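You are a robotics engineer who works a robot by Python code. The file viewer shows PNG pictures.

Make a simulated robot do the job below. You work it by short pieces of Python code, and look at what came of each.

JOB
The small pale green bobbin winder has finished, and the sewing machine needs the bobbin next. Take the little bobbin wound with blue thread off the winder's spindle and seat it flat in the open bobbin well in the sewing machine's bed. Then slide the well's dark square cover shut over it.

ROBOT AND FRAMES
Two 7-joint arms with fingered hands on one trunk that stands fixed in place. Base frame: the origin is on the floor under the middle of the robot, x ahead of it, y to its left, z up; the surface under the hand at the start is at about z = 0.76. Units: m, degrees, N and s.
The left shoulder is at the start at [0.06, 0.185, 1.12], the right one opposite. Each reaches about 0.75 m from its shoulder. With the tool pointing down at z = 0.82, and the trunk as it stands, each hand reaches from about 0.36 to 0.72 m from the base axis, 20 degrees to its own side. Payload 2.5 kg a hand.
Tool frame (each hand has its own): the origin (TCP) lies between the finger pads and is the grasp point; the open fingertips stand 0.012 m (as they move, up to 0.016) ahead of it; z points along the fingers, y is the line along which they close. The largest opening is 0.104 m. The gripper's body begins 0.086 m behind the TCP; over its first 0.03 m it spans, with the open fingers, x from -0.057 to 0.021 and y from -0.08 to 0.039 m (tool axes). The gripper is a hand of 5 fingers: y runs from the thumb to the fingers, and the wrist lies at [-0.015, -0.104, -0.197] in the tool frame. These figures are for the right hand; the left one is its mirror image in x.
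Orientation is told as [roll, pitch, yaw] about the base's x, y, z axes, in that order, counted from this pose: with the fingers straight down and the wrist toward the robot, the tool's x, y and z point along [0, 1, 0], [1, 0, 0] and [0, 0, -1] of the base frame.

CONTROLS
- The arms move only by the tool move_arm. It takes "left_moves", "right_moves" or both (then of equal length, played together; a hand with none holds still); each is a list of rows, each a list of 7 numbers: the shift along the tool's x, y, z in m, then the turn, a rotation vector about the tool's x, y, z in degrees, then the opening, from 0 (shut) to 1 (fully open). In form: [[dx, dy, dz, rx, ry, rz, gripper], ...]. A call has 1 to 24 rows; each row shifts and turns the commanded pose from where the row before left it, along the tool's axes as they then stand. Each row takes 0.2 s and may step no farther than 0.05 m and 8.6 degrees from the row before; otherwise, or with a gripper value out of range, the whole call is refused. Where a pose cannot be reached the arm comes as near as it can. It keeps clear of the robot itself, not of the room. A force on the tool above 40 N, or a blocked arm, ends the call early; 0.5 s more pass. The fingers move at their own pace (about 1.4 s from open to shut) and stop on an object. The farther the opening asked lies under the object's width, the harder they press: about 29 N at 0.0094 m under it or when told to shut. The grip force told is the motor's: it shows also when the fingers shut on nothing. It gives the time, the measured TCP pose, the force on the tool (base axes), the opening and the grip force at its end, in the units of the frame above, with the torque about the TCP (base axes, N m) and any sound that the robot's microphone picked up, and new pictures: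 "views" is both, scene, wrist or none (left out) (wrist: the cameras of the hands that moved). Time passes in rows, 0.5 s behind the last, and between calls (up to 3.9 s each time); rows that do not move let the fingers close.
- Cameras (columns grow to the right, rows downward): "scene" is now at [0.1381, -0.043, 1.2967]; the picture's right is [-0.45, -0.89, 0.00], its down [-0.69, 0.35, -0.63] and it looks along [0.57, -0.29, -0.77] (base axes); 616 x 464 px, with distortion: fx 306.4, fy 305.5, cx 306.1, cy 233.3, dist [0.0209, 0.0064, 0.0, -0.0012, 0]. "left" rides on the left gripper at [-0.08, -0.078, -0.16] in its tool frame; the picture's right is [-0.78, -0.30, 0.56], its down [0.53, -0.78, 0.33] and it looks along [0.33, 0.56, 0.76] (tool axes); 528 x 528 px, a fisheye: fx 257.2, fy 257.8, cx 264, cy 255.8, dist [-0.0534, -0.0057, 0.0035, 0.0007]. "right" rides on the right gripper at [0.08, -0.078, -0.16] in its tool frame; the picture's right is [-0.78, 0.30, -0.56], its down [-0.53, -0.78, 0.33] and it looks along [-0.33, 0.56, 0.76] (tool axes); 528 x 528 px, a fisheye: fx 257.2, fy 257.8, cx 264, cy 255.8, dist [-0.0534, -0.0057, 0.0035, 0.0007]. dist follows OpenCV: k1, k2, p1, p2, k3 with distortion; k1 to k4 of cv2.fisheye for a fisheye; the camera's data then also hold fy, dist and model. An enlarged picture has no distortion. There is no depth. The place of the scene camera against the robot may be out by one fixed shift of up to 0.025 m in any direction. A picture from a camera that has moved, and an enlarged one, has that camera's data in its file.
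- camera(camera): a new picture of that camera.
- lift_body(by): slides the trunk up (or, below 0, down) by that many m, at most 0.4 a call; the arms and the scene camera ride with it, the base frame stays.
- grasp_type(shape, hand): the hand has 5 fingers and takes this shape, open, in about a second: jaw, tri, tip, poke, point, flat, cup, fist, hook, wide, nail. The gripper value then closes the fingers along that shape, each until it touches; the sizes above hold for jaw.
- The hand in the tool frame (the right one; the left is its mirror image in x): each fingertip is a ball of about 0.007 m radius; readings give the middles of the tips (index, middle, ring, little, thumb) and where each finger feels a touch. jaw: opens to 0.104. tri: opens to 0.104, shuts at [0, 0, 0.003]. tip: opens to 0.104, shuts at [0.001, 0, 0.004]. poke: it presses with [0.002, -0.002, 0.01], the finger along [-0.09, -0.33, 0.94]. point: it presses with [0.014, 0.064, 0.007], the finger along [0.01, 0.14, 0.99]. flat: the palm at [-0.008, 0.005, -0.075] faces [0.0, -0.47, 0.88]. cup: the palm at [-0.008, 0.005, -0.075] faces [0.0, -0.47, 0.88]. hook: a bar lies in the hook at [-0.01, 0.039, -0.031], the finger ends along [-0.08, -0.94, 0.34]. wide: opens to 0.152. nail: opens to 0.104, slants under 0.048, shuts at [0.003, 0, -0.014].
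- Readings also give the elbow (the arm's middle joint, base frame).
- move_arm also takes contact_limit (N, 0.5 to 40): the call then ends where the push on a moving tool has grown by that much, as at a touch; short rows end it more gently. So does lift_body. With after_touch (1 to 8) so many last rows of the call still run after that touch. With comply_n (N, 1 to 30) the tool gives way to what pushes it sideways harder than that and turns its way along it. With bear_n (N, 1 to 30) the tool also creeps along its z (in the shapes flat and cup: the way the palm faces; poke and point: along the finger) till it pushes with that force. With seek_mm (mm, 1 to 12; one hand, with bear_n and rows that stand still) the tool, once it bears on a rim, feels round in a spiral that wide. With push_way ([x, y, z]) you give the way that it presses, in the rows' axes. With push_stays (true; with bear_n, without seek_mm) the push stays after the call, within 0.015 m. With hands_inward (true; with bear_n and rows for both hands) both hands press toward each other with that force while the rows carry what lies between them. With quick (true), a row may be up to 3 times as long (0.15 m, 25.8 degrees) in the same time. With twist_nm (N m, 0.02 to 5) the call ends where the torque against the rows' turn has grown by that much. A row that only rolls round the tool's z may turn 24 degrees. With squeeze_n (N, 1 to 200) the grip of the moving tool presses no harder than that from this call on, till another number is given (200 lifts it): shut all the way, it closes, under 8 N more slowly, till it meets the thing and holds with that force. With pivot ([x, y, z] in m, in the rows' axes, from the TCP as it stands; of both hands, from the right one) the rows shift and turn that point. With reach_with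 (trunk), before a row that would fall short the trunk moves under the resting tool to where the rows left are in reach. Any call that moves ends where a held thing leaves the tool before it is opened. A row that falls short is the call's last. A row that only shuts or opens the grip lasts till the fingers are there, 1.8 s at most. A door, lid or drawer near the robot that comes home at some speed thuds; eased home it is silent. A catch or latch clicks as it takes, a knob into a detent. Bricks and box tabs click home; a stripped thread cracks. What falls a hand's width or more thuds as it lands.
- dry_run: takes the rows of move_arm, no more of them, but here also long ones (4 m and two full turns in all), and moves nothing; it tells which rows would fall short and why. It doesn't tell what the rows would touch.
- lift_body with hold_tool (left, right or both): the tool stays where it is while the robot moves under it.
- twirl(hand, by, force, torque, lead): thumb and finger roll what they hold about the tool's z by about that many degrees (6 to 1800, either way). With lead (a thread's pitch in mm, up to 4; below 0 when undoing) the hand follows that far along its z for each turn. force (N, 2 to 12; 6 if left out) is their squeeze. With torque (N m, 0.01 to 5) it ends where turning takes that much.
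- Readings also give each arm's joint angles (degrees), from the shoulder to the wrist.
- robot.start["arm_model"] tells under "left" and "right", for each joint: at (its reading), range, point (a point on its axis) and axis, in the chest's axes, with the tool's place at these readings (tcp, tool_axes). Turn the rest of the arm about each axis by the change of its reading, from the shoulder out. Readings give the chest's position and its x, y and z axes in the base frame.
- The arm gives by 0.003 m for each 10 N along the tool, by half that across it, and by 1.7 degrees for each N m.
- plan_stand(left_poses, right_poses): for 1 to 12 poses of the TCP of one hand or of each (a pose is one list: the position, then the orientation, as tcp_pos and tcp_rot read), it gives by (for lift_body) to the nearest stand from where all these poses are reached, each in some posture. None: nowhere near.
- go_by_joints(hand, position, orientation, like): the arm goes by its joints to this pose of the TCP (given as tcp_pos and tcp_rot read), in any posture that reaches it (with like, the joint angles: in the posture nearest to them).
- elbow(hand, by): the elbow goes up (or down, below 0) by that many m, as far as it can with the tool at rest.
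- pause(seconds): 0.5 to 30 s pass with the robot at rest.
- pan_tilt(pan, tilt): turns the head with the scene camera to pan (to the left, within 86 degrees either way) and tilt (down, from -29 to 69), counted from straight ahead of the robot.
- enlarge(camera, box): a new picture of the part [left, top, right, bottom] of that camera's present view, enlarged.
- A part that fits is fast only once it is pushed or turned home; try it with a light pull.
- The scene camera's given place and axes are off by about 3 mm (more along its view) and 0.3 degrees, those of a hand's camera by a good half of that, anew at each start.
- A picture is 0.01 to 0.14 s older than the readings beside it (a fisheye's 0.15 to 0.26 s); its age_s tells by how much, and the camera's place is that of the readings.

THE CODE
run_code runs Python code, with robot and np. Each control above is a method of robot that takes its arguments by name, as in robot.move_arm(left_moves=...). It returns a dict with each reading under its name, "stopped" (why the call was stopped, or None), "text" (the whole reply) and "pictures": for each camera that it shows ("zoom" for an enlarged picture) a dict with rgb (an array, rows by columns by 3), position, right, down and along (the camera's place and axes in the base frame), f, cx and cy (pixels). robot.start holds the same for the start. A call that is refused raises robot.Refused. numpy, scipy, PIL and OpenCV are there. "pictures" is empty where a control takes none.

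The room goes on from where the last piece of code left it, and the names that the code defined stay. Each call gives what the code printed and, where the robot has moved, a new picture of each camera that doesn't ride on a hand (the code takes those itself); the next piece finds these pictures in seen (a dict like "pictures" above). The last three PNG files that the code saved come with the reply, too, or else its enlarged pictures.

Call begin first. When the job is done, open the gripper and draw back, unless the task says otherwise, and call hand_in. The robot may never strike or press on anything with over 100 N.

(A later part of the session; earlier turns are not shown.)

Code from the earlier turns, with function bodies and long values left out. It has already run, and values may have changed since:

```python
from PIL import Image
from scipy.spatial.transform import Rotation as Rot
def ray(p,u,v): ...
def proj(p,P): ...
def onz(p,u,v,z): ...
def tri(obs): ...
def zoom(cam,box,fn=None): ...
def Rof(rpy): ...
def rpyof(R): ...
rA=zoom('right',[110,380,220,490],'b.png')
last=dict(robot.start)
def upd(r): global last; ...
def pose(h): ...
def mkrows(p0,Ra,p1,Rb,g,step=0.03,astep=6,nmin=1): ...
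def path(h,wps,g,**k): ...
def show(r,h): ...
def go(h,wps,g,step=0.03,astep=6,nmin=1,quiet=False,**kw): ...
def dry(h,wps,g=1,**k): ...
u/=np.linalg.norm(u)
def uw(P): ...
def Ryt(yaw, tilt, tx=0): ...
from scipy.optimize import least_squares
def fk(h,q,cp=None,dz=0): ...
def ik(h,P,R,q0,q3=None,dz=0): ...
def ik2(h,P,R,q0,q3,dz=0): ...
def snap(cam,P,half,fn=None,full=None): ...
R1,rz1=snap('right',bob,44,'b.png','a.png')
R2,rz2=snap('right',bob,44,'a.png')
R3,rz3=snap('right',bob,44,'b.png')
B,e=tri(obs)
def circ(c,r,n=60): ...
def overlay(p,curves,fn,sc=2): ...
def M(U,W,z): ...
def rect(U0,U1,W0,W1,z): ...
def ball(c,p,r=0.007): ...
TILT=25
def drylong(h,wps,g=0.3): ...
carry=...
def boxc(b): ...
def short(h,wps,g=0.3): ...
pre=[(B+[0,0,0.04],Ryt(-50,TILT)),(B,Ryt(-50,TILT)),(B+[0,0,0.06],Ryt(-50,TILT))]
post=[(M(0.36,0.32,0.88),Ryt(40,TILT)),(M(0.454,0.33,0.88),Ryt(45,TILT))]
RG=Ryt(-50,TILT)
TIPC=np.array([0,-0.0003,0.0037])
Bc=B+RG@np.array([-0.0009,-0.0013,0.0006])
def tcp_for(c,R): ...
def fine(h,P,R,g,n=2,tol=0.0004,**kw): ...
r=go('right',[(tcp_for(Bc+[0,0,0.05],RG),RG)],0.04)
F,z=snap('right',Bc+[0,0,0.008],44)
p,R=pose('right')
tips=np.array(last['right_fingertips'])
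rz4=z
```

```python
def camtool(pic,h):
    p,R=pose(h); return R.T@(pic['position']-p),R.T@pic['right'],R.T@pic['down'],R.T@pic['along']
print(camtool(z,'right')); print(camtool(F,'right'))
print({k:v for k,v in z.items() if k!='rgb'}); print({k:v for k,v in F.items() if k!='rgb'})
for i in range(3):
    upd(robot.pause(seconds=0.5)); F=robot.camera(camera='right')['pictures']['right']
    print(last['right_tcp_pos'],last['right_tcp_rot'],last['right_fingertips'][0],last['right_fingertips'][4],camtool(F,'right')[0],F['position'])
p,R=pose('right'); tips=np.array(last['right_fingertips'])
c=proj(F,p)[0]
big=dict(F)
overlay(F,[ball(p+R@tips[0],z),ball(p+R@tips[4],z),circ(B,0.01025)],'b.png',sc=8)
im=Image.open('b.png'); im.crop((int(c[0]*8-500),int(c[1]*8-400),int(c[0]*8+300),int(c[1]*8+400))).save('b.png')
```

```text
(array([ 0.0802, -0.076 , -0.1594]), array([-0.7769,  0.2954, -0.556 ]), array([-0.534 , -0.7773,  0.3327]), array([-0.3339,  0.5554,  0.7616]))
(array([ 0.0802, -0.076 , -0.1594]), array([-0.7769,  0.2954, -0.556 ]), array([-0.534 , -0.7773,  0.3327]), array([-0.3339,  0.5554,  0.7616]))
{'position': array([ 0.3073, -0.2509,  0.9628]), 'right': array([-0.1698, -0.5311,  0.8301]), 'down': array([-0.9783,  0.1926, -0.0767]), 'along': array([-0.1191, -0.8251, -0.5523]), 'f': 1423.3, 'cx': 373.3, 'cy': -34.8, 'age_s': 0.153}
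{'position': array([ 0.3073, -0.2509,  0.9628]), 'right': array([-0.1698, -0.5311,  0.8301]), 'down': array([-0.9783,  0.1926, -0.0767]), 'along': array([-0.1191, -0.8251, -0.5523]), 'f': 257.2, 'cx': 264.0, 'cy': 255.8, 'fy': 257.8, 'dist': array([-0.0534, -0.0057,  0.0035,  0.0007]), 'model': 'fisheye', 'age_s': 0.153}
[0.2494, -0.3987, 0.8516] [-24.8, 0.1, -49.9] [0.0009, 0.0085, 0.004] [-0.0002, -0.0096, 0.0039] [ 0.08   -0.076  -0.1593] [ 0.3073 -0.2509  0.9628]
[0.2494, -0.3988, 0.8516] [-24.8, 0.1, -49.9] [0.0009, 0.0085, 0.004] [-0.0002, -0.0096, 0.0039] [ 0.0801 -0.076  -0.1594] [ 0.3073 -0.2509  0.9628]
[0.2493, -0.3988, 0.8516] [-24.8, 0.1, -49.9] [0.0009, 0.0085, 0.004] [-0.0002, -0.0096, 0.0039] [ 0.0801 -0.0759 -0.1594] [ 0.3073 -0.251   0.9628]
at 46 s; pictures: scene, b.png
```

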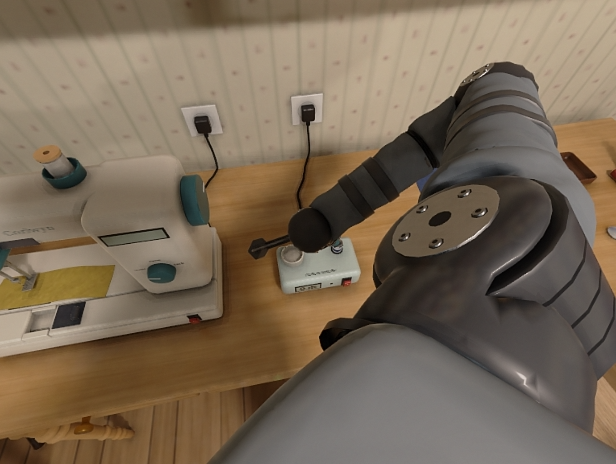

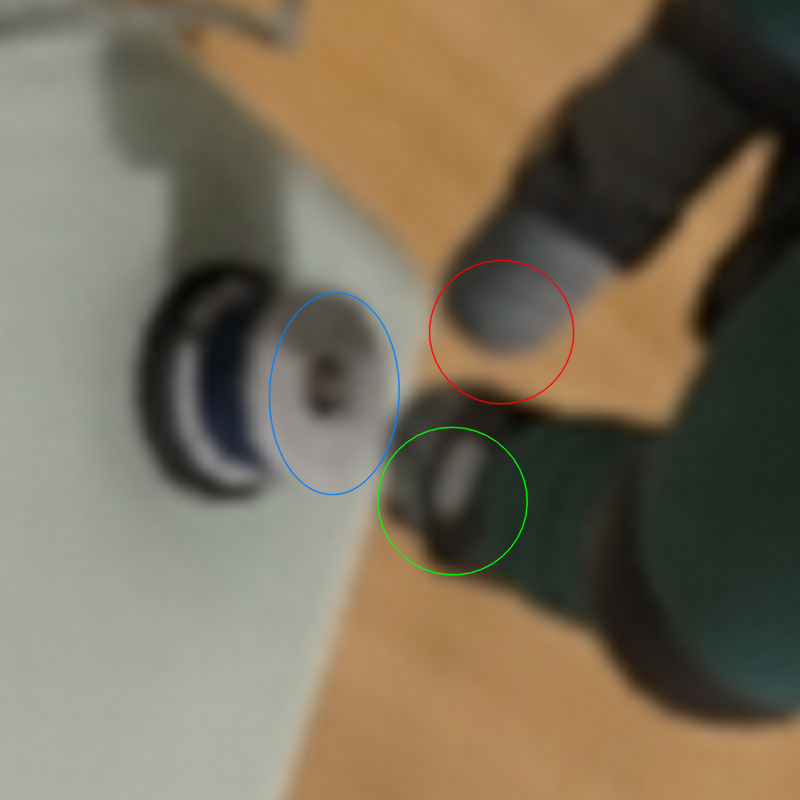

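```python
RCT=np.array([[-0.7769,0.2954,-0.556],[-0.534,-0.7773,0.3327],[-0.3339,0.5554,0.7616]]).T
Uu,_,Vt=np.linalg.svd(RCT); RCT=Uu@Vt
TCT=np.array([0.080,-0.078,-0.160])
def Rc(p): return np.array([p['right'],p['down'],p['along']]).T
def posecam(p):
    R=Rc(p)@RCT.T; return p['position']-R@TCT,R
def corr(p,x):
    q=dict(p); C=Rc(p); q['position']=p['position']+C@x[:3]; C2=C@Rot.from_rotvec(x[3:6]).as_matrix()
    q['right'],q['down'],q['along']=C2.T; return q
def miss(p,uv,P):
    o,d=ray(p,*uv); v=P-o; return v-d*(v@d)
OBS={0:[(rz1,(231,312)),(rz2,(237,305.5)),(rz3,(233,387)),(rz4,(220.3,232.8)),(rA,(463,250))],1:[(rz1,(234,257)),(rz2,(247,225)),(rz3,(199,321)),(rz4,(186,158))]}
pc,Rr=posecam(rz4); print(pc,rpyof(Rr))
tipobs=[(rz4,(349,165),pc+Rr@np.array([0.0005,0.0087,0.004])),(rz4,(319,280),pc+Rr@np.array([0,-0.0095,0.0035]))]
def res(x):
    out=[x[:2]/0.0017,x[2:3]/0.0025,x[3:6]/np.radians(0.18)]
    for k,ob in OBS.items():
        for p,uv in ob: out.append(miss(corr(p,x),uv,x[6+3*k:9+3*k])/(0.0003 if p is not rA else 0.001))
    for p,uv,P in tipobs: out.append(miss(corr(p,x),uv,P)/0.0006)
    return np.concatenate(out)
s=least_squares(res,np.r_[np.zeros(6),B,[0.2573,-0.4087,0.8188]],x_scale=0.001)
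XC=s.x[:6]; print(s.x[:3]*1000,np.degrees(s.x[3:6]),s.x[6:],np.sqrt(np.diag(np.linalg.inv(s.jac.T@s.jac)))*1000); print(res(s.x).round(1))
B2=s.x[6:9]
print('tip centre now',pc+Rr@TIPC,'minus bobbin',(pc+Rr@TIPC-B2)*1000)
```

```text
[ 0.2505 -0.4004  0.851 ] [-24.8008   0.1006 -49.901 ]
[ 0.412   1.4748 -3.2743] [-0.0175 -0.3561 -0.1825] [ 0.2478 -0.3968  0.8306  0.2561 -0.4051  0.8191] [0.6121 0.5231 0.91   2.1535 2.2308 1.5828 0.5793 0.7755 0.9206 0.583  0.8116 0.9713]
[ 0.2  0.9 -1.3 -0.1 -2.  -1.   1.4  1.3 -1.1 -0.  -1.1  0.4  0.   1.  -0.8 -1.3 -0.6  1.2 -0.6 -2.   1.1  1.1  1.6 -1.1  0.5 -1.5  0.3  0.3  0.7
 -0.7 -2.  -0.8  1.6  0.5 -0.6  0.6  0.6  0.3 -0.7]
tip centre now [ 0.2491 -0.4012  0.8476] minus bobbin [ 1.3235 -4.4314 17.0398]
at 46 s; pictures: none, as the robot has not moved
```

```python
def tp():
    F=robot.camera(camera='right')['pictures']['right']; return posecam(F)
def rel(h,d,g,n=1,hold=0,rv=(0,0,0),**kw):
    R=pose(h)[1]; v=R.T@np.array(d,float)/n
    rows=[[*map(float,v),*[float(a)/n for a in rv],float(g)] for i in range(n)]+[[0,0,0,0,0,0,float(g)]]*hold
    return upd(robot.move_arm(**{h+'_moves':rows},**kw))
def tipc():
    p,R=tp(); return p+R@TIPC
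tgt=np.array([0.2476,-0.398,0.8425])
r=rel('right',tgt-tipc(),0.04,n=2,hold=3); print(tipc(),r['right_force'],r.get('right_mean force'))
r=rel('right',[0,0,-0.0096],0.04,n=24,contact_limit=2.0); print(r['text']); upd(robot.pause(seconds=0.6)); print(last.get('right_mean force'),tipc())
F,z=snap('right',B2+[0,0,0.004],44,'b.png'); rz5=z
```

```text
[ 0.2471 -0.3965  0.8428] [0.4, 0.1, -0.3] [0.1, 0.53, -0.05]
t: 50.1
left_tcp_pos: [0.5693, 0.2111, 0.9805]
left_tcp_rot: [0.0, 0.0, -44.9]
left_force: [0.1, 0.5, 0.2]
left_wrist_torque: [0.01, 0.01, -0.01]
left_finger_gap: 0.1037
left_grip_force: 0.1
left_shape: jaw
left_fingertips: [[-0.0065, 0.0582, 0.0025], [0.0107, 0.0587, 0.0042], [0.0275, 0.0592, 0.0], [0.0436, 0.0568, -0.0188], [0.0, -0.0594, 0.0018]]
left_joint angles: [59.7, 39.0, -43.5, 67.3, 76.3, -70.6, -31.1]
left_elbow: [0.2541, 0.3449, 1.1338]
right_tcp_pos: [0.2472, -0.3946, 0.842]
right_tcp_rot: [-24.8, 0.0, -49.9]
right_force: [0.4, -0.1, 1.9]
right_wrist_torque: [-0.01, -0.02, 0.02]
right_finger_gap: 0.0041
right_grip_force: 0.2
right_shape: tip
right_fingertips: [[0.0009, 0.0085, 0.004], [-0.0086, -0.0042, -0.047], [-0.0249, -0.0075, -0.0563], [-0.0351, -0.0081, -0.0631], [-0.0002, -0.0096, 0.0039]]
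right_touch: [[0.0039, 0.009, 0.0095], -, -, -, [0.0035, -0.0099, 0.0096]]
right_joint angles: [41.2, 77.6, -91.5, 125.1, -158.6, 93.6, -71.7]
right_elbow: [0.1151, -0.444, 1.1723]
right joints allow a turn about the tool's z of: [270.0, -70.0]
trunk travel left (down, up): [-0.786, 0.064]
chest position: [0.0044, -0.0004, 1.2295]
chest axes: [[1.0, 0.0, -0.0032], [0.0, 1.0, 0.0004], [0.0032, -0.0004, 1.0]]
head pan, tilt: [-54.9, 55.0]
stopped in row 14 (right hand): the force on the tool changed by as much as was asked; the commanded pose now lies on the row's line, as far along as the tool got
[0.28, -0.04, 2.19] [ 0.248  -0.3963  0.8365]
at 51 s; pictures: scene, b.png
```

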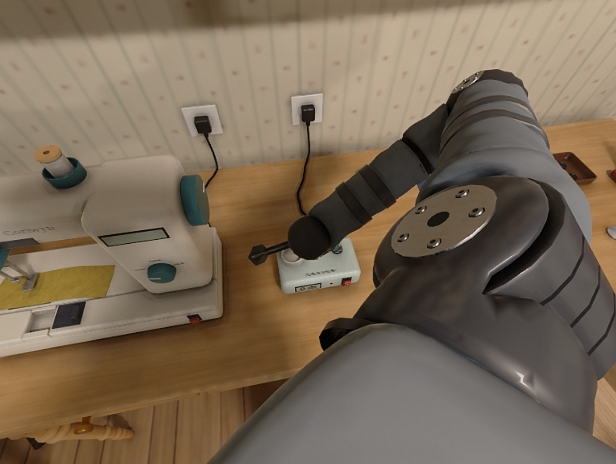

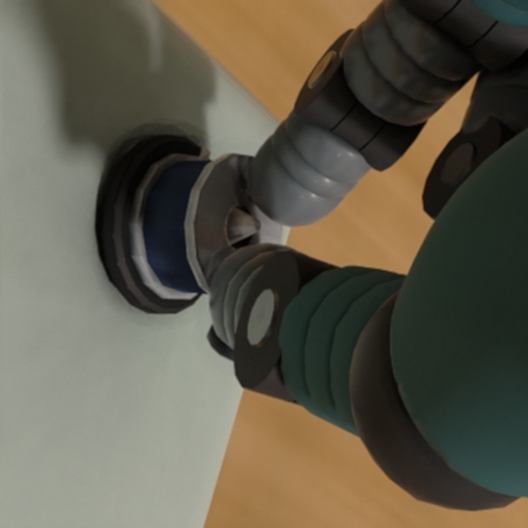

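```python
Bt=np.array([0.2480,-0.3968,0.8303])
r=rel('right',[0,0,0.006],0.04,n=2)
r=rel('right',[0,0,0],0.31,n=1,hold=3); print(r['right_finger_gap'],r['right_fingertips'])
r=rel('right',Bt+[0,0,-0.0037]-tipc(),0.31,n=12,hold=2,contact_limit=3); show(r,'right'); print(tipc()-Bt, r.get('right_mean force'))
F,z=snap('right',Bt+[0,0,-0.004],44,'b.png'); rz6=z
```

```text
0.0309 [[0.0, 0.0228, 0.0041], [-0.0086, -0.0042, -0.047], [-0.0249, -0.0075, -0.0563], [-0.0351, -0.0081, -0.0631], [-0.0015, -0.0228, 0.0035]]
stopped  None  | t  56.7  tcp_pos=[0.2481, -0.395, 0.8304]  tcp_rot=[-24.8, 0.0, -49.9]  force=[-0.3, -0.3, -0.1]  finger_gap=0.0309  grip_force=0.0  joint angles=[40.2, 76.0, -91.9, 122.6, -159.5, 92.5, -70.9]  elbow=[0.1136, -0.4432, 1.1662]
[ 0.001  -0.0002 -0.0046] [-0.34, 0.65, 0.2]
at 57 s; pictures: scene, b.png
```

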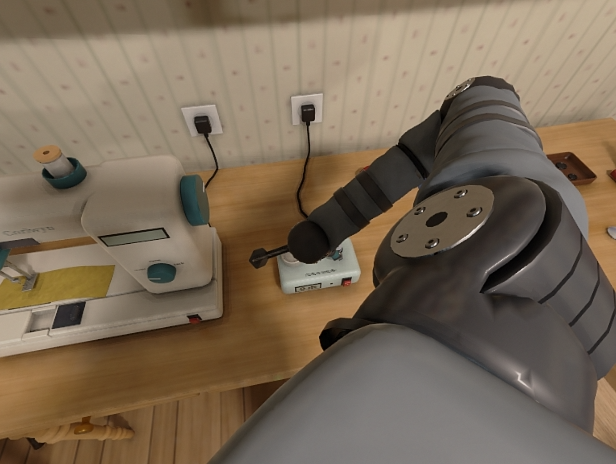

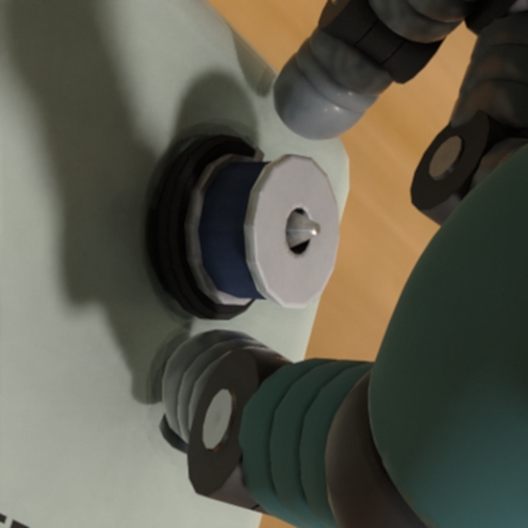

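```python
r=rel('right',[-0.0008,-0.0002,0.0009],0.31,n=1,hold=2); print(tipc()-Bt)
r=upd(robot.move_arm(right_moves=[[0,0,0,0,0,0,0.0]]*4,squeeze_n=6)); show(r,'right'); print(r.get('right_mean force'),r['right_fingertips'],tipc()-Bt)
F,z=snap('right',Bt+[0,0,-0.004],44,'b.png'); rz7=z; show(last,'right');print(last.get('right_mean force'),last['right_fingertips'])
```

```text
[ 0.0002  0.0013 -0.0045]
stopped  None  | t  59.6  tcp_pos=[0.2478, -0.3942, 0.8302]  tcp_rot=[-24.8, 0.0, -49.9]  force=[1.7, -0.1, 1.2]  finger_gap=0.0166  grip_force=6.2  joint angles=[40.1, 75.9, -91.9, 122.9, -159.5, 92.7, -70.8]  elbow=[0.1136, -0.4432, 1.1662]
   right_touch [[0.0014, 0.0101, 0.004], None, None, None, [-0.0009, -0.0101, 0.0037]]
[0.4, -0.18, 0.16] [[-0.0009, 0.0159, 0.0044], [-0.0086, -0.0034, -0.0539], [-0.0251, -0.0071, -0.0623], [-0.0368, -0.007, -0.068], [0.0003, -0.0149, 0.003]] [ 0.0001  0.0011 -0.0048]
stopped  None  | t  60.1  tcp_pos=[0.2478, -0.3942, 0.8302]  tcp_rot=[-24.8, 0.0, -49.9]  force=[0.7, 0.6, 0.0]  finger_gap=0.0165  grip_force=6.1  joint angles=[40.1, 75.9, -91.9, 122.9, -159.5, 92.7, -70.8]  elbow=[0.1136, -0.4432, 1.1662]
   right_touch [[0.0013, 0.0112, 0.0037], None, None, None, [-0.0013, -0.0105, 0.0028]]
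[0.58, -0.53, 0.06] [[-0.0009, 0.0159, 0.0044], [-0.009, -0.0035, -0.0583], [-0.0245, -0.0063, -0.0654], [-0.0375, -0.0056, -0.0696], [0.0003, -0.0149, 0.003]]
at 60 s; pictures: scene, b.png
```

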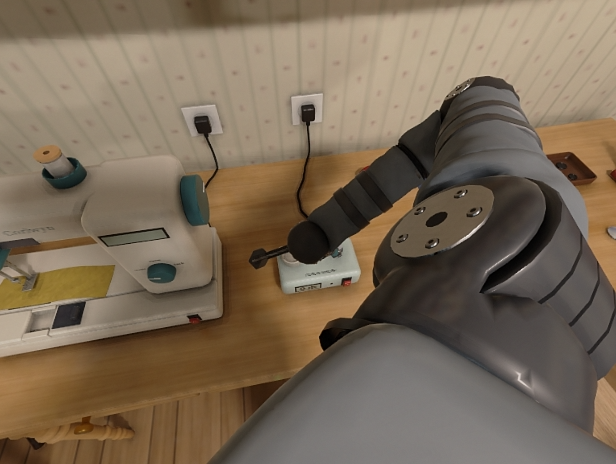

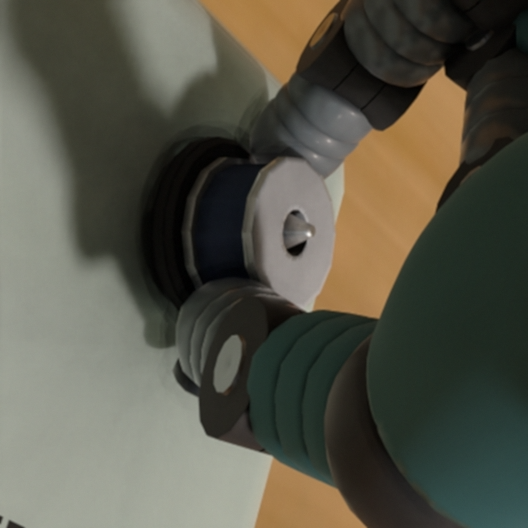

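```python
pg,Rg=posecam(rz7); BT_tool=Rg.T@(Bt-pg); AX_tool=Rg.T@np.array([0,0,1.]); print(BT_tool,AX_tool)
r=rel('right',[0,0,0.006],0.0,n=8,hold=2,contact_limit=5); show(r,'right'); print(r.get('right_mean force'),tipc()-Bt)
F,z=snap('right',tipc(),44,'b.png')
```

```text
[-0.0027  0.0005 -0.0003] [-0.4215  0.0012 -0.9067]
stopped  None  | t  62.3  tcp_pos=[0.2476, -0.3949, 0.8366]  tcp_rot=[-24.8, 0.0, -49.9]  force=[0.7, 1.3, -1.8]  finger_gap=0.0165  grip_force=5.9  joint angles=[40.5, 76.9, -91.5, 124.0, -159.0, 93.1, -71.3]  elbow=[0.1118, -0.4433, 1.1669]
   right_touch [[0.0011, 0.0111, 0.0041], None, None, None, [-0.0009, -0.0092, 0.0037]]
[0.95, 0.8, -0.84] [-0.0015  0.0006  0.0012]
at 63 s; pictures: scene, b.png
```

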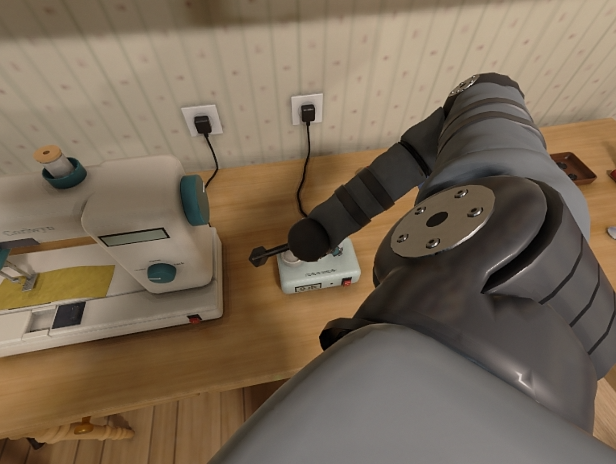

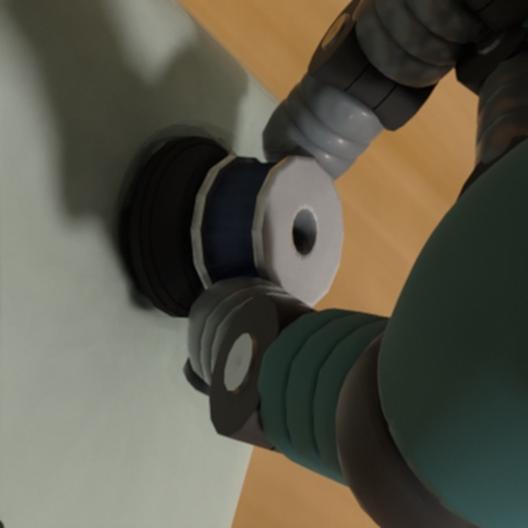

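```python
r=rel('right',[0.0007,0.0004,0.002],0.0,n=3,hold=0,contact_limit=5)
r=rel('right',[0,0,0.012],0.0,n=12,hold=2,contact_limit=5); show(r,'right'); print(r.get('right_mean force'),tipc()-Bt)
if not r['stopped']:
    r=rel('right',[0,0,0.035],0.0,n=7,hold=1); show(r,'right')
F,z=snap('right',tipc(),44); rz8=z
def bobcurves(pic):
    p,R=posecam(pic); c=p+R@BT_tool; ax=R@AX_tool; a=np.cross(ax,R[:,1]);a/=np.linalg.norm(a);b=np.cross(ax,a);t=np.linspace(0,2*np.pi,50)
    ring=0.01025*(np.outer(np.cos(t),a)+np.outer(np.sin(t),b)); return [c+ring,c-ax*0.011+ring]
overlay(corr(rz7,XC),bobcurves(rz7),'a.png');overlay(corr(rz8,XC),bobcurves(rz8),'b.png')
```

```text
stopped  None  | t  67.2  tcp_pos=[0.2501, -0.3931, 0.85]  tcp_rot=[-24.8, 0.1, -49.9]  force=[-0.4, -0.3, -0.2]  finger_gap=0.0165  grip_force=6.1  joint angles=[41.8, 78.3, -90.3, 126.5, -157.5, 94.8, -72.6]  elbow=[0.1084, -0.446, 1.1751]
   right_touch [[0.0009, 0.0104, 0.0042], None, None, None, [-0.0015, -0.0098, 0.0035]]
[-0.18, 0.33, -0.1] [0.0012 0.0023 0.0137]
stopped  None  | t  68.9  tcp_pos=[0.2479, -0.3932, 0.8838]  tcp_rot=[-24.7, 0.1, -50.0]  force=[-0.5, 0.5, -0.2]  finger_gap=0.0165  grip_force=6.3  joint angles=[44.5, 82.7, -87.6, 132.5, -153.9, 97.8, -75.5]  elbow=[0.0993, -0.4509, 1.1955]
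   right_touch [[0.0008, 0.0109, 0.0038], None, None, None, [-0.0005, -0.0102, 0.0031]]
at 69 s; pictures: scene, a.png, b.png
```

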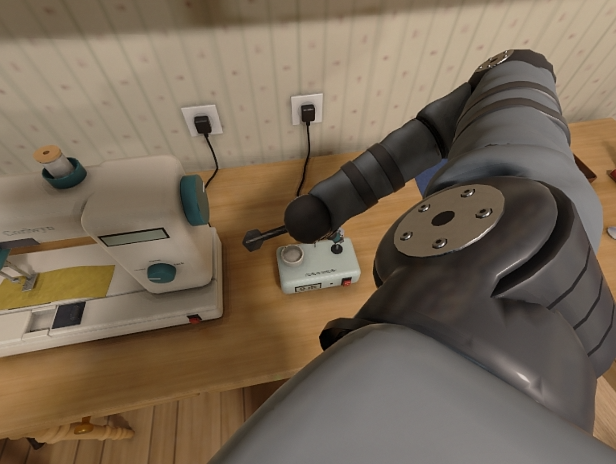

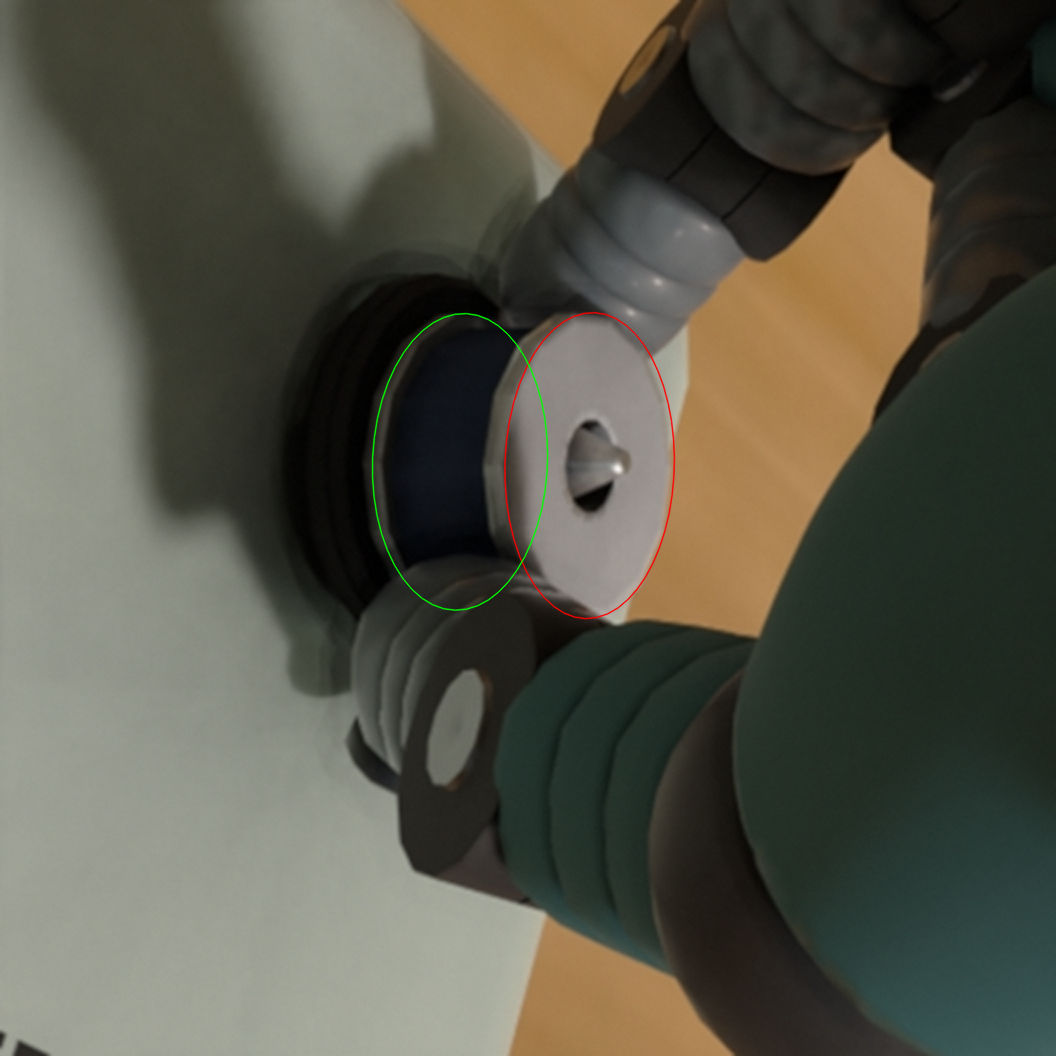

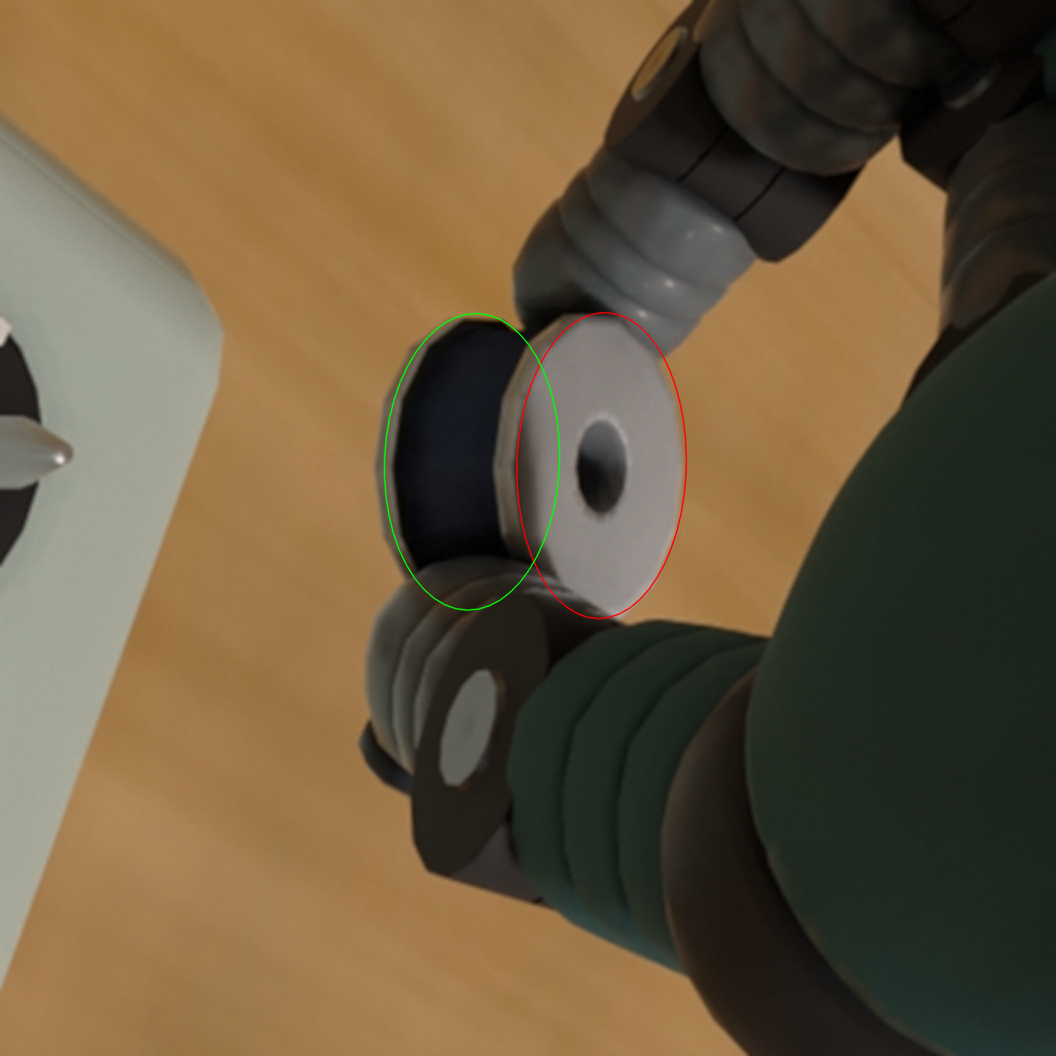

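```python
r=go('left',[([0.545,0.25,0.98],[0,0,-45])],1)
rr=upd(robot.pan_tilt(pan=-22,tilt=58))
z_=0.89
c1=[(M(-0.04,0.44,z_),Ryt(-40,15)),(M(0.03,0.39,z_),Ryt(-30,15)),(M(0.11,0.335,z_),Ryt(-15,15))]
c2=[(M(0.25,0.31,z_),Ryt(15,20))]+post
print(short('right',c1+c2))
rows=path('right',c1,0,step=0.025,astep=5); print(len(rows)); print(robot.dry_run(right_moves=rows)['text'])
```

```text
stopped  None  | t  70.3  tcp_pos=[0.5445, 0.2497, 0.9804]  tcp_rot=[0.0, -0.1, -44.9]  force=[0.7, -0.5, 0.7]  finger_gap=0.1037  grip_force=0.2  joint angles=[55.2, 46.4, -40.3, 72.6, 80.2, -71.4, -33.5]  elbow=[0.2294, 0.3693, 1.1315]
   right_touch [[0.0017, 0.0115, 0.0036], None, None, None, [-0.0014, -0.0099, 0.0027]]
every row is in reach
11
every row is in reach
right fingertips at the last pose, as now bent (base frame): [[0.331, -0.162, 0.886], [0.316, -0.15, 0.949], [0.31, -0.163, 0.96], [0.306, -0.172, 0.968], [0.301, -0.154, 0.887]]
at 72 s; pictures: scene
```

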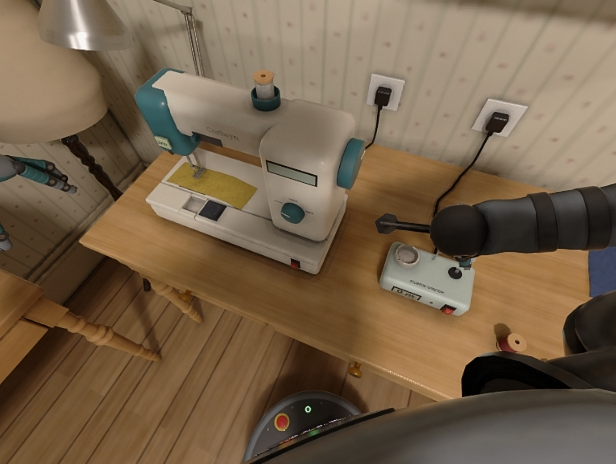

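```python
r=go('right',c1[:2],0.0,step=0.02,astep=4,contact_limit=15); print(uw(pose('right')[0]),uw(np.array(r['right_elbow'])))
if not r['stopped']:
    print(short('right',c1[2:]+c2))
    r=go('right',c1[2:],0.0,step=0.02,astep=4,contact_limit=15); print(uw(pose('right')[0]),uw(np.array(r['right_elbow'])))
    print(short('right',c2))
```

```text
stopped  None  | t  78.8  tcp_pos=[0.3, -0.2515, 0.889]  tcp_rot=[-15.2, 0.1, -29.9]  force=[-0.4, -0.2, 0.8]  finger_gap=0.0157  grip_force=5.9  joint angles=[46.0, 61.2, -87.4, 139.4, -162.6, 108.1, -78.0]  elbow=[0.1681, -0.4119, 1.1296]
   right_touch [[0.0008, 0.0103, 0.004], None, None, None, [-0.0011, -0.01, 0.0038]]
[0.0304 0.3903 0.889 ] [-0.1764  0.4084  1.1296]
every row is in reach
stopped  None  | t  83.1  tcp_pos=[0.3147, -0.156, 0.8927]  tcp_rot=[-14.9, -0.1, -15.2]  force=[-0.5, -0.5, -0.6]  finger_gap=0.0178  grip_force=6.1  joint angles=[65.1, 40.0, -107.1, 136.8, -156.0, 111.1, -71.2]  elbow=[0.256, -0.3417, 1.133]
   right_touch [[0.0007, 0.0116, 0.003], None, None, None, [-0.0014, -0.01, 0.0032]]
[0.1089 0.3339 0.8927] [-0.0648  0.422   1.133 ]
every row is in reach
at 83 s; pictures: scene
```

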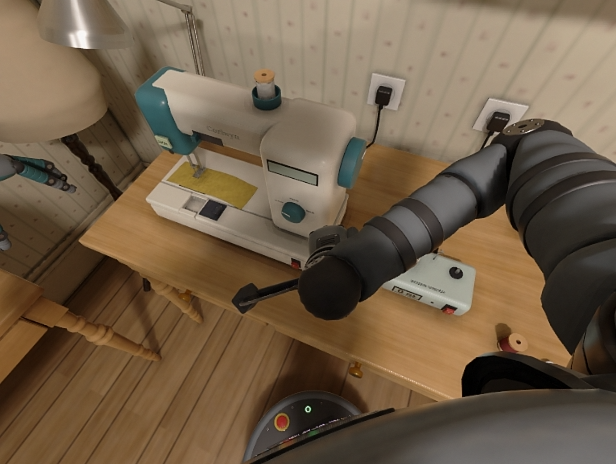

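```python
r=go('right',c2[:1],0.0,step=0.02,astep=4,contact_limit=15); print(uw(pose('right')[0]),uw(np.array(r['right_elbow'])))
if not r['stopped']:
    r=go('right',c2[1:2],0.0,step=0.02,astep=4,contact_limit=15); print(uw(pose('right')[0]),uw(np.array(r['right_elbow'])))
WC=M(0.454,0.40,0.831)
F,wz1=snap('right',WC-0.015*u,48,'a.png')
F,z=snap('right',tipc(),44); overlay(corr(z,XC),bobcurves(z),'b.png',sc=1)
```

```text
stopped  None  | t  89.3  tcp_pos=[0.3973, -0.0403, 0.8889]  tcp_rot=[-20.0, 0.2, 14.9]  force=[-0.6, 0.0, -0.4]  finger_gap=0.0175  grip_force=5.9  joint angles=[82.3, 17.0, -116.7, 115.9, -147.6, 88.3, -88.8]  elbow=[0.321, -0.2499, 1.1823]
   right_touch [[0.001, 0.0103, 0.0022], None, None, None, [-0.0011, -0.0099, 0.0034]]
[0.2494 0.3119 0.8889] [0.0463 0.4042 1.1823]
stopped  None  | t  94.9  tcp_pos=[0.4806, 0.0335, 0.879]  tcp_rot=[-25.3, -0.2, 40.2]  force=[-1.3, 0.3, 0.7]  finger_gap=0.0179  grip_force=5.8  joint angles=[84.9, 7.3, -119.6, 93.4, -148.8, 61.8, -113.3]  elbow=[0.3269, -0.2033, 1.1911]
   right_touch [[0.0012, 0.0104, 0.0034], None, None, None, [-0.0014, -0.0088, 0.0027]]
[0.3604 0.3197 0.879 ] [0.0837 0.3758 1.1911]
at 96 s; pictures: scene, a.png, b.png
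```

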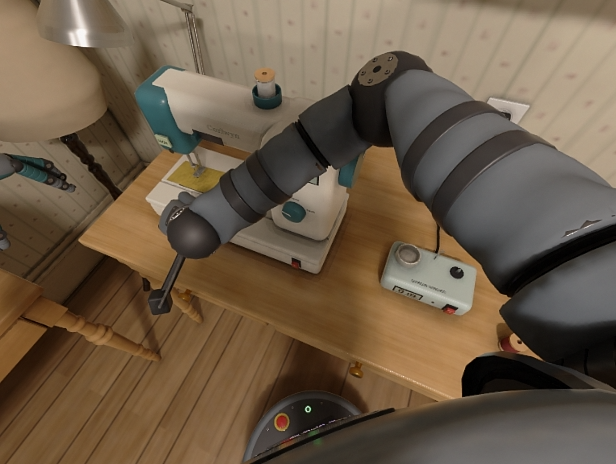

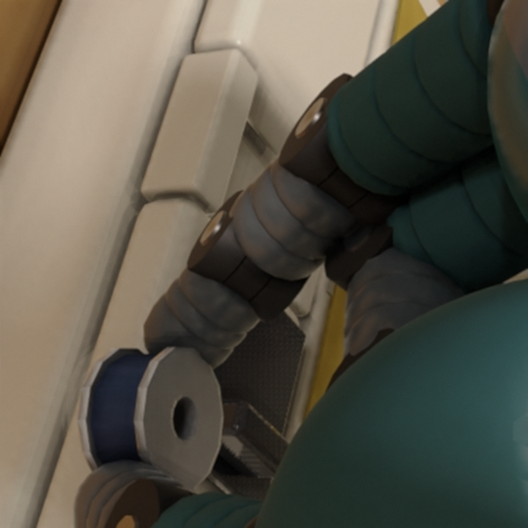

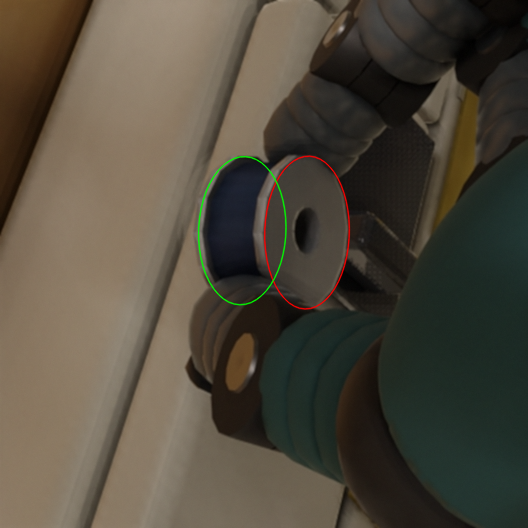

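```python
r=upd(robot.lift_body(by=-0.04,hold_tool='both')); show(r,'right'); show(r,'left')
RP=Ryt(45,24.8)
print(short('right',[(M(0.454,0.33,0.88),RP),(M(0.454,0.40,0.865),RP),(M(0.454,0.40,0.838),RP)]))
r=go('right',[(M(0.454,0.33,0.89),RP)],0.0,step=0.02,astep=4,contact_limit=10); print(uw(pose('right')[0]),uw(np.array(r['right_elbow'])))
F,wz2=snap('right',WC-0.012*u,48)
cur=[rect(0.3833,0.4290,0.3780,0.4222,0.834),rect(0.434,0.474,0.380,0.420,0.831),rect(0.434,0.474,0.380,0.420,0.817)]
overlay(corr(wz2,XC),cur,'a.png')
FL,lz=snap('left',WC+[0,0,0.04],110,'b.png')
```

```text
stopped  None  | t  97.3  tcp_pos=[0.481, 0.0339, 0.8792]  tcp_rot=[-25.3, -0.1, 40.3]  force=[0.2, -0.3, -0.2]  finger_gap=0.0179  grip_force=5.5  joint angles=[89.2, 9.1, -116.4, 97.5, -144.1, 64.2, -116.2]  elbow=[0.3316, -0.2106, 1.1797]
   right_touch [[0.0004, 0.0112, 0.0031], None, None, None, [-0.0007, -0.0089, 0.003]]
stopped  None  | t  97.3  tcp_pos=[0.5454, 0.2513, 0.9808]  tcp_rot=[0.0, -0.1, -44.9]  force=[-0.1, 0.1, 0.2]  finger_gap=0.1037  grip_force=0.1  joint angles=[60.2, 47.2, -40.3, 74.2, 81.0, -76.2, -30.6]  elbow=[0.237, 0.376, 1.1078]
   right_touch [[0.0004, 0.0112, 0.0031], None, None, None, [-0.0007, -0.0089, 0.003]]
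every row is in reach
stopped  None  | t  101.5  tcp_pos=[0.5531, 0.0929, 0.8887]  tcp_rot=[-25.0, 0.1, 44.5]  force=[-0.2, 0.6, 0.1]  finger_gap=0.0164  grip_force=6.0  joint angles=[86.2, -3.1, -111.1, 67.6, -132.2, 51.4, -138.1]  elbow=[0.3298, -0.1511, 1.1678]
   right_touch [[0.0022, 0.0113, 0.004], None, None, None, [-0.001, -0.0094, 0.0031]]
[0.4535 0.3299 0.8887] [0.123  0.3413 1.1678]
at 102 s; pictures: scene, a.png, b.png
```

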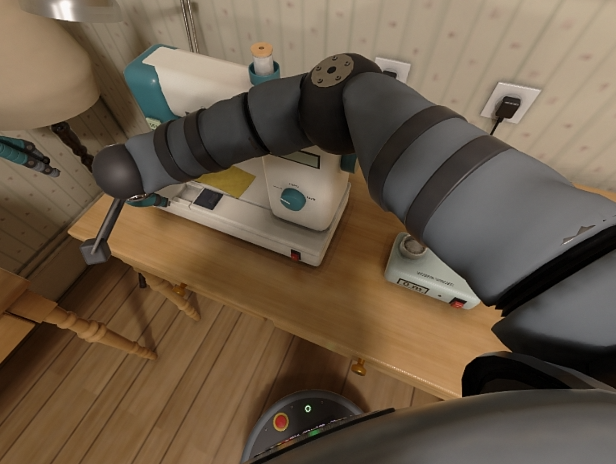

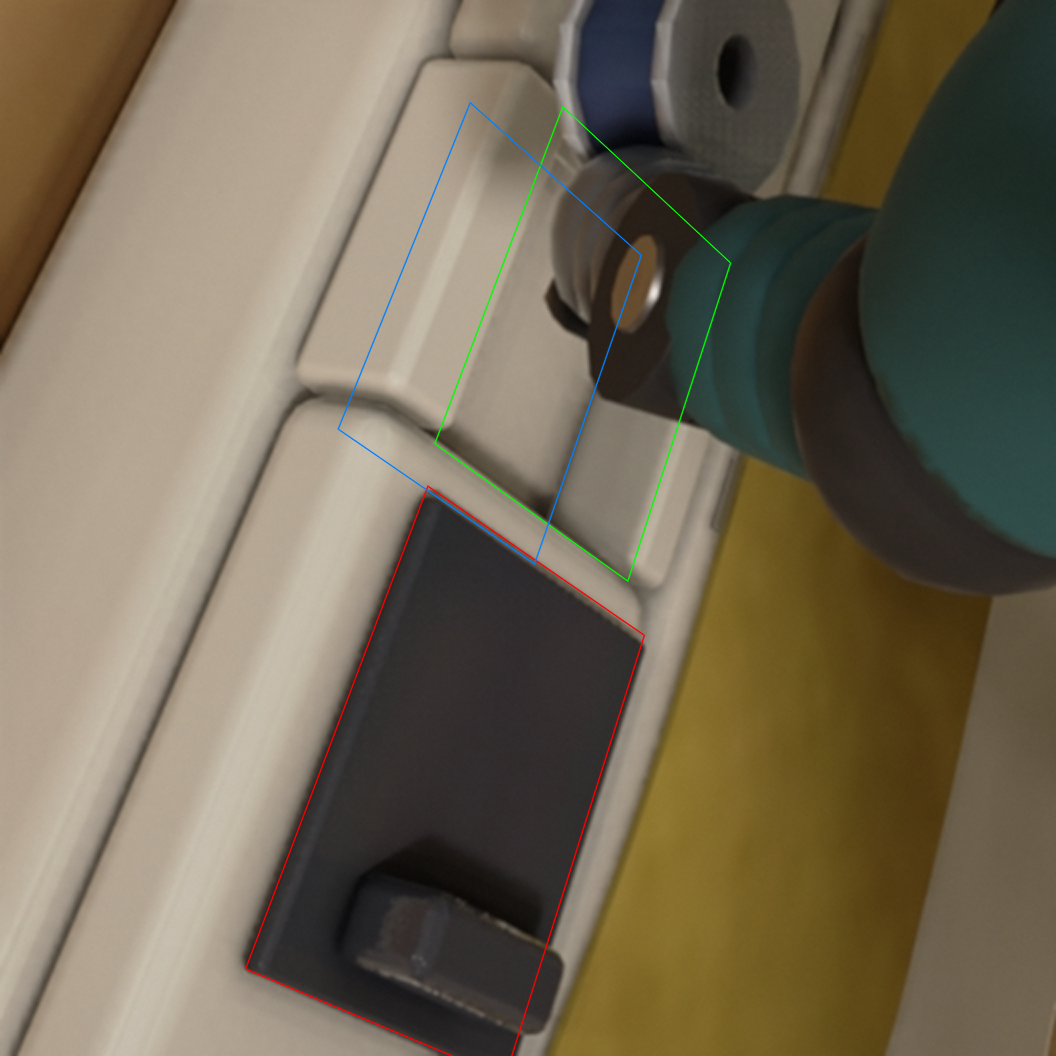

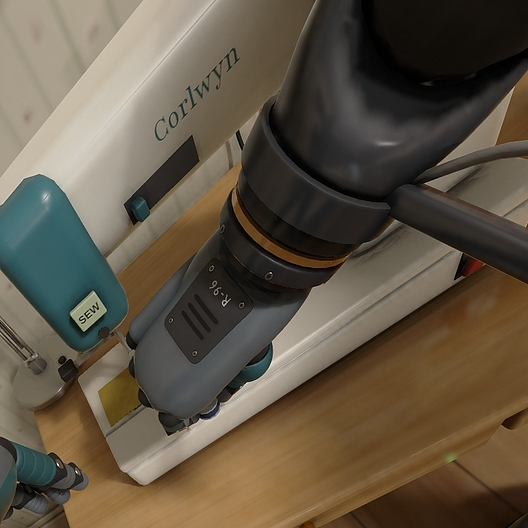

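```python
r=go('right',[(tcp_for(M(0.454,0.345,0.85),RP),RP)],0.0,step=0.015,astep=4,contact_limit=6)
r=rel('right',M(0.454,0.385,0.848)-tipc(),0.0,n=10,hold=1,contact_limit=4); show(r,'right'); print(uw(tipc()),uw(np.array(r['right_elbow'])))
FL,lz=snap('left',WC+[0,0,0.05],80,'b.png')
F,wz3=snap('right',WC,48)
overlay(corr(wz3,XC),cur+bobcurves(wz3),'a.png')
```

```text
stopped  None  | t  104.5  tcp_pos=[0.5642, 0.0836, 0.8525]  tcp_rot=[-24.6, 0.4, 45.1]  force=[0.1, -0.8, -0.4]  finger_gap=0.0143  grip_force=5.5  joint angles=[75.0, -1.7, -100.8, 61.3, -140.8, 51.1, -147.2]  elbow=[0.3196, -0.1577, 1.1147]
   right_touch [[0.0011, 0.0106, 0.0042], None, None, None, [-0.0002, -0.0097, 0.0042]]
stopped  None  | t  106.9  tcp_pos=[0.5912, 0.0565, 0.8516]  tcp_rot=[-24.5, 0.3, 45.3]  force=[-0.3, 0.2, -0.4]  finger_gap=0.0151  grip_force=5.8  joint angles=[75.3, 0.5, -100.6, 56.6, -136.8, 45.8, -153.5]  elbow=[0.3208, -0.1677, 1.118]
   right_touch [[0.0012, 0.0108, 0.0036], None, None, None, [-0.0017, -0.0091, 0.0032]]
[0.4541 0.3851 0.8462] [0.1048 0.3465 1.118 ]
at 108 s; pictures: scene, b.png, a.png
```

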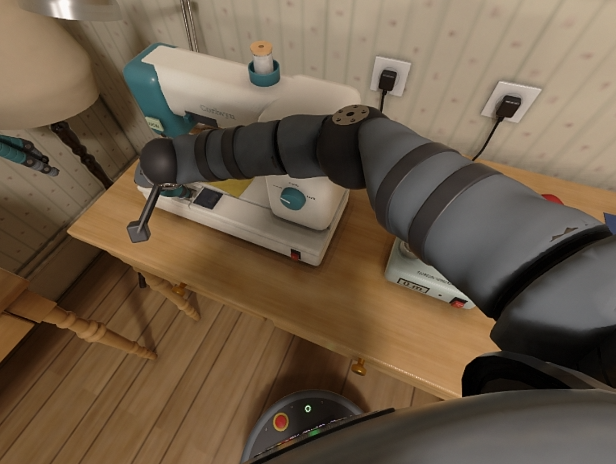

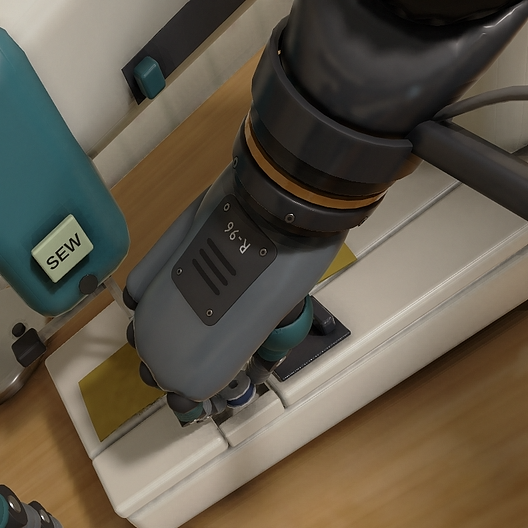

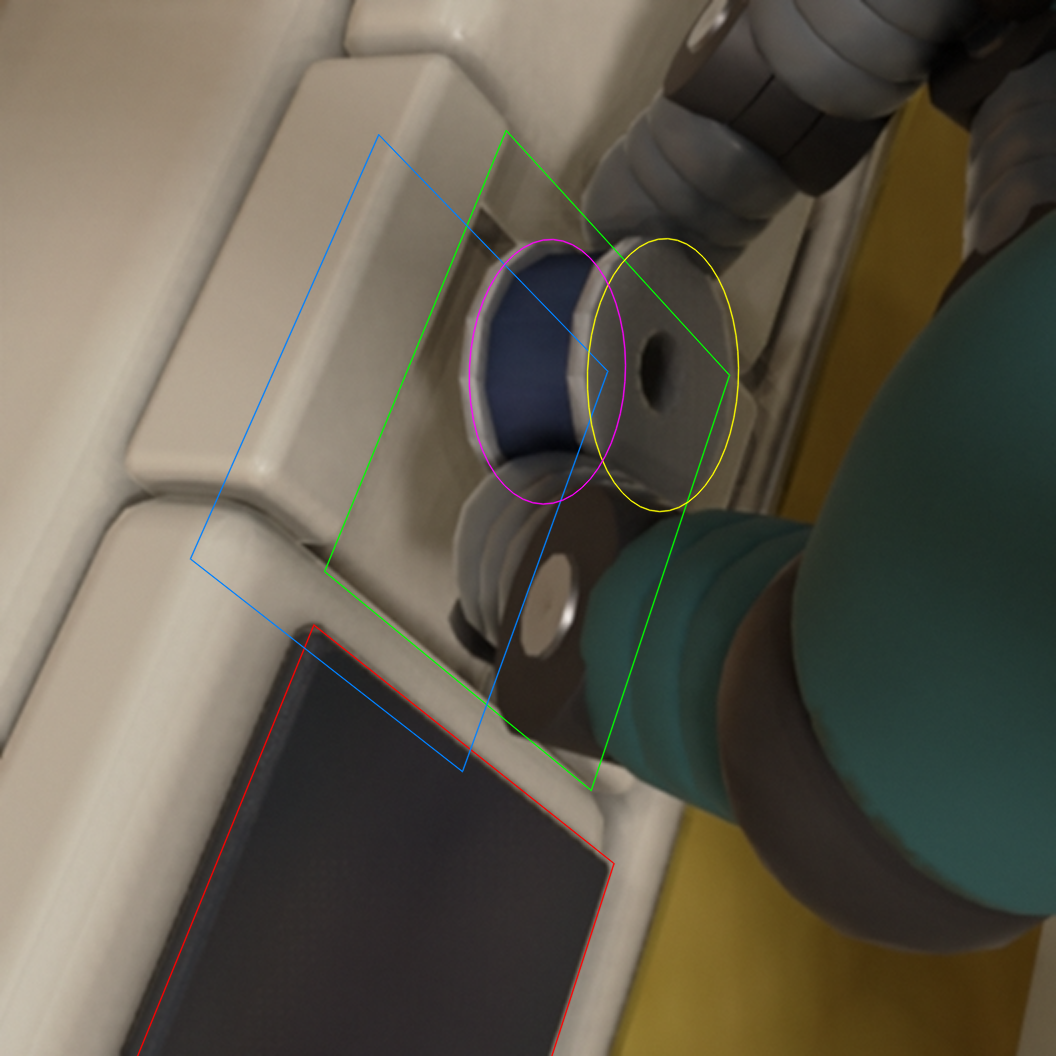

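```python
r=rel('right',M(0.4545,0.400,0.8455)-tipc(),0.0,n=6,hold=2,contact_limit=3); show(r,'right'); print(uw(tipc()))
d=M(0.4545,0.400,0)-tipc(); d[2]=-0.003
r=rel('right',d,0.0,n=3,hold=2,contact_limit=3); print(uw(tipc()),r['stopped'])
r=rel('right',[0,0,-0.012],0.0,n=24,contact_limit=2.0); show(r,'right'); upd(robot.pause(seconds=0.6)); print(last.get('right_mean force'),uw(tipc()),last['right_touch'])
FL,lz=snap('left',WC+[0,0,0.01],44,'b.png')
F,wz4=snap('right',WC,48)
overlay(corr(wz4,XC),cur+bobcurves(wz4),'a.png')
```

```text
stopped  None  | t  109.7  tcp_pos=[0.6016, 0.0465, 0.8522]  tcp_rot=[-24.6, 0.4, 44.9]  force=[-0.7, 0.0, 0.3]  finger_gap=0.015  grip_force=6.2  joint angles=[75.5, 0.8, -100.4, 53.8, -134.6, 43.8, -156.7]  elbow=[0.3199, -0.1665, 1.1171]
   right_touch [[0.0017, 0.0117, 0.004], None, None, None, [-0.0012, -0.0103, 0.0027]]
[0.4552 0.3991 0.8492]
[0.455  0.4006 0.8442] None
stopped  stopped in row 13 (right hand): the force on the tool changed by as much as was asked; the commanded pose now lies on the row's line, as far along as the tool got  | t  114.2  tcp_pos=[0.6034, 0.0464, 0.8449]  tcp_rot=[-24.5, 0.4, 45.0]  force=[0.4, -0.6, 2.0]  finger_gap=0.0146  grip_force=6.1  joint angles=[74.5, 0.0, -100.8, 51.9, -134.8, 42.6, -157.0]  elbow=[0.3183, -0.1677, 1.1143]
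   right_touch [[0.0009, 0.0106, 0.0039], None, None, None, [0.0, -0.0115, 0.0048]]
[0.01, -0.77, 1.38] [0.4552 0.4002 0.8398] [[0.0011, 0.0107, 0.0043], None, None, None, [0.0007, -0.0118, 0.0042]]
at 116 s; pictures: scene, b.png, a.png
```

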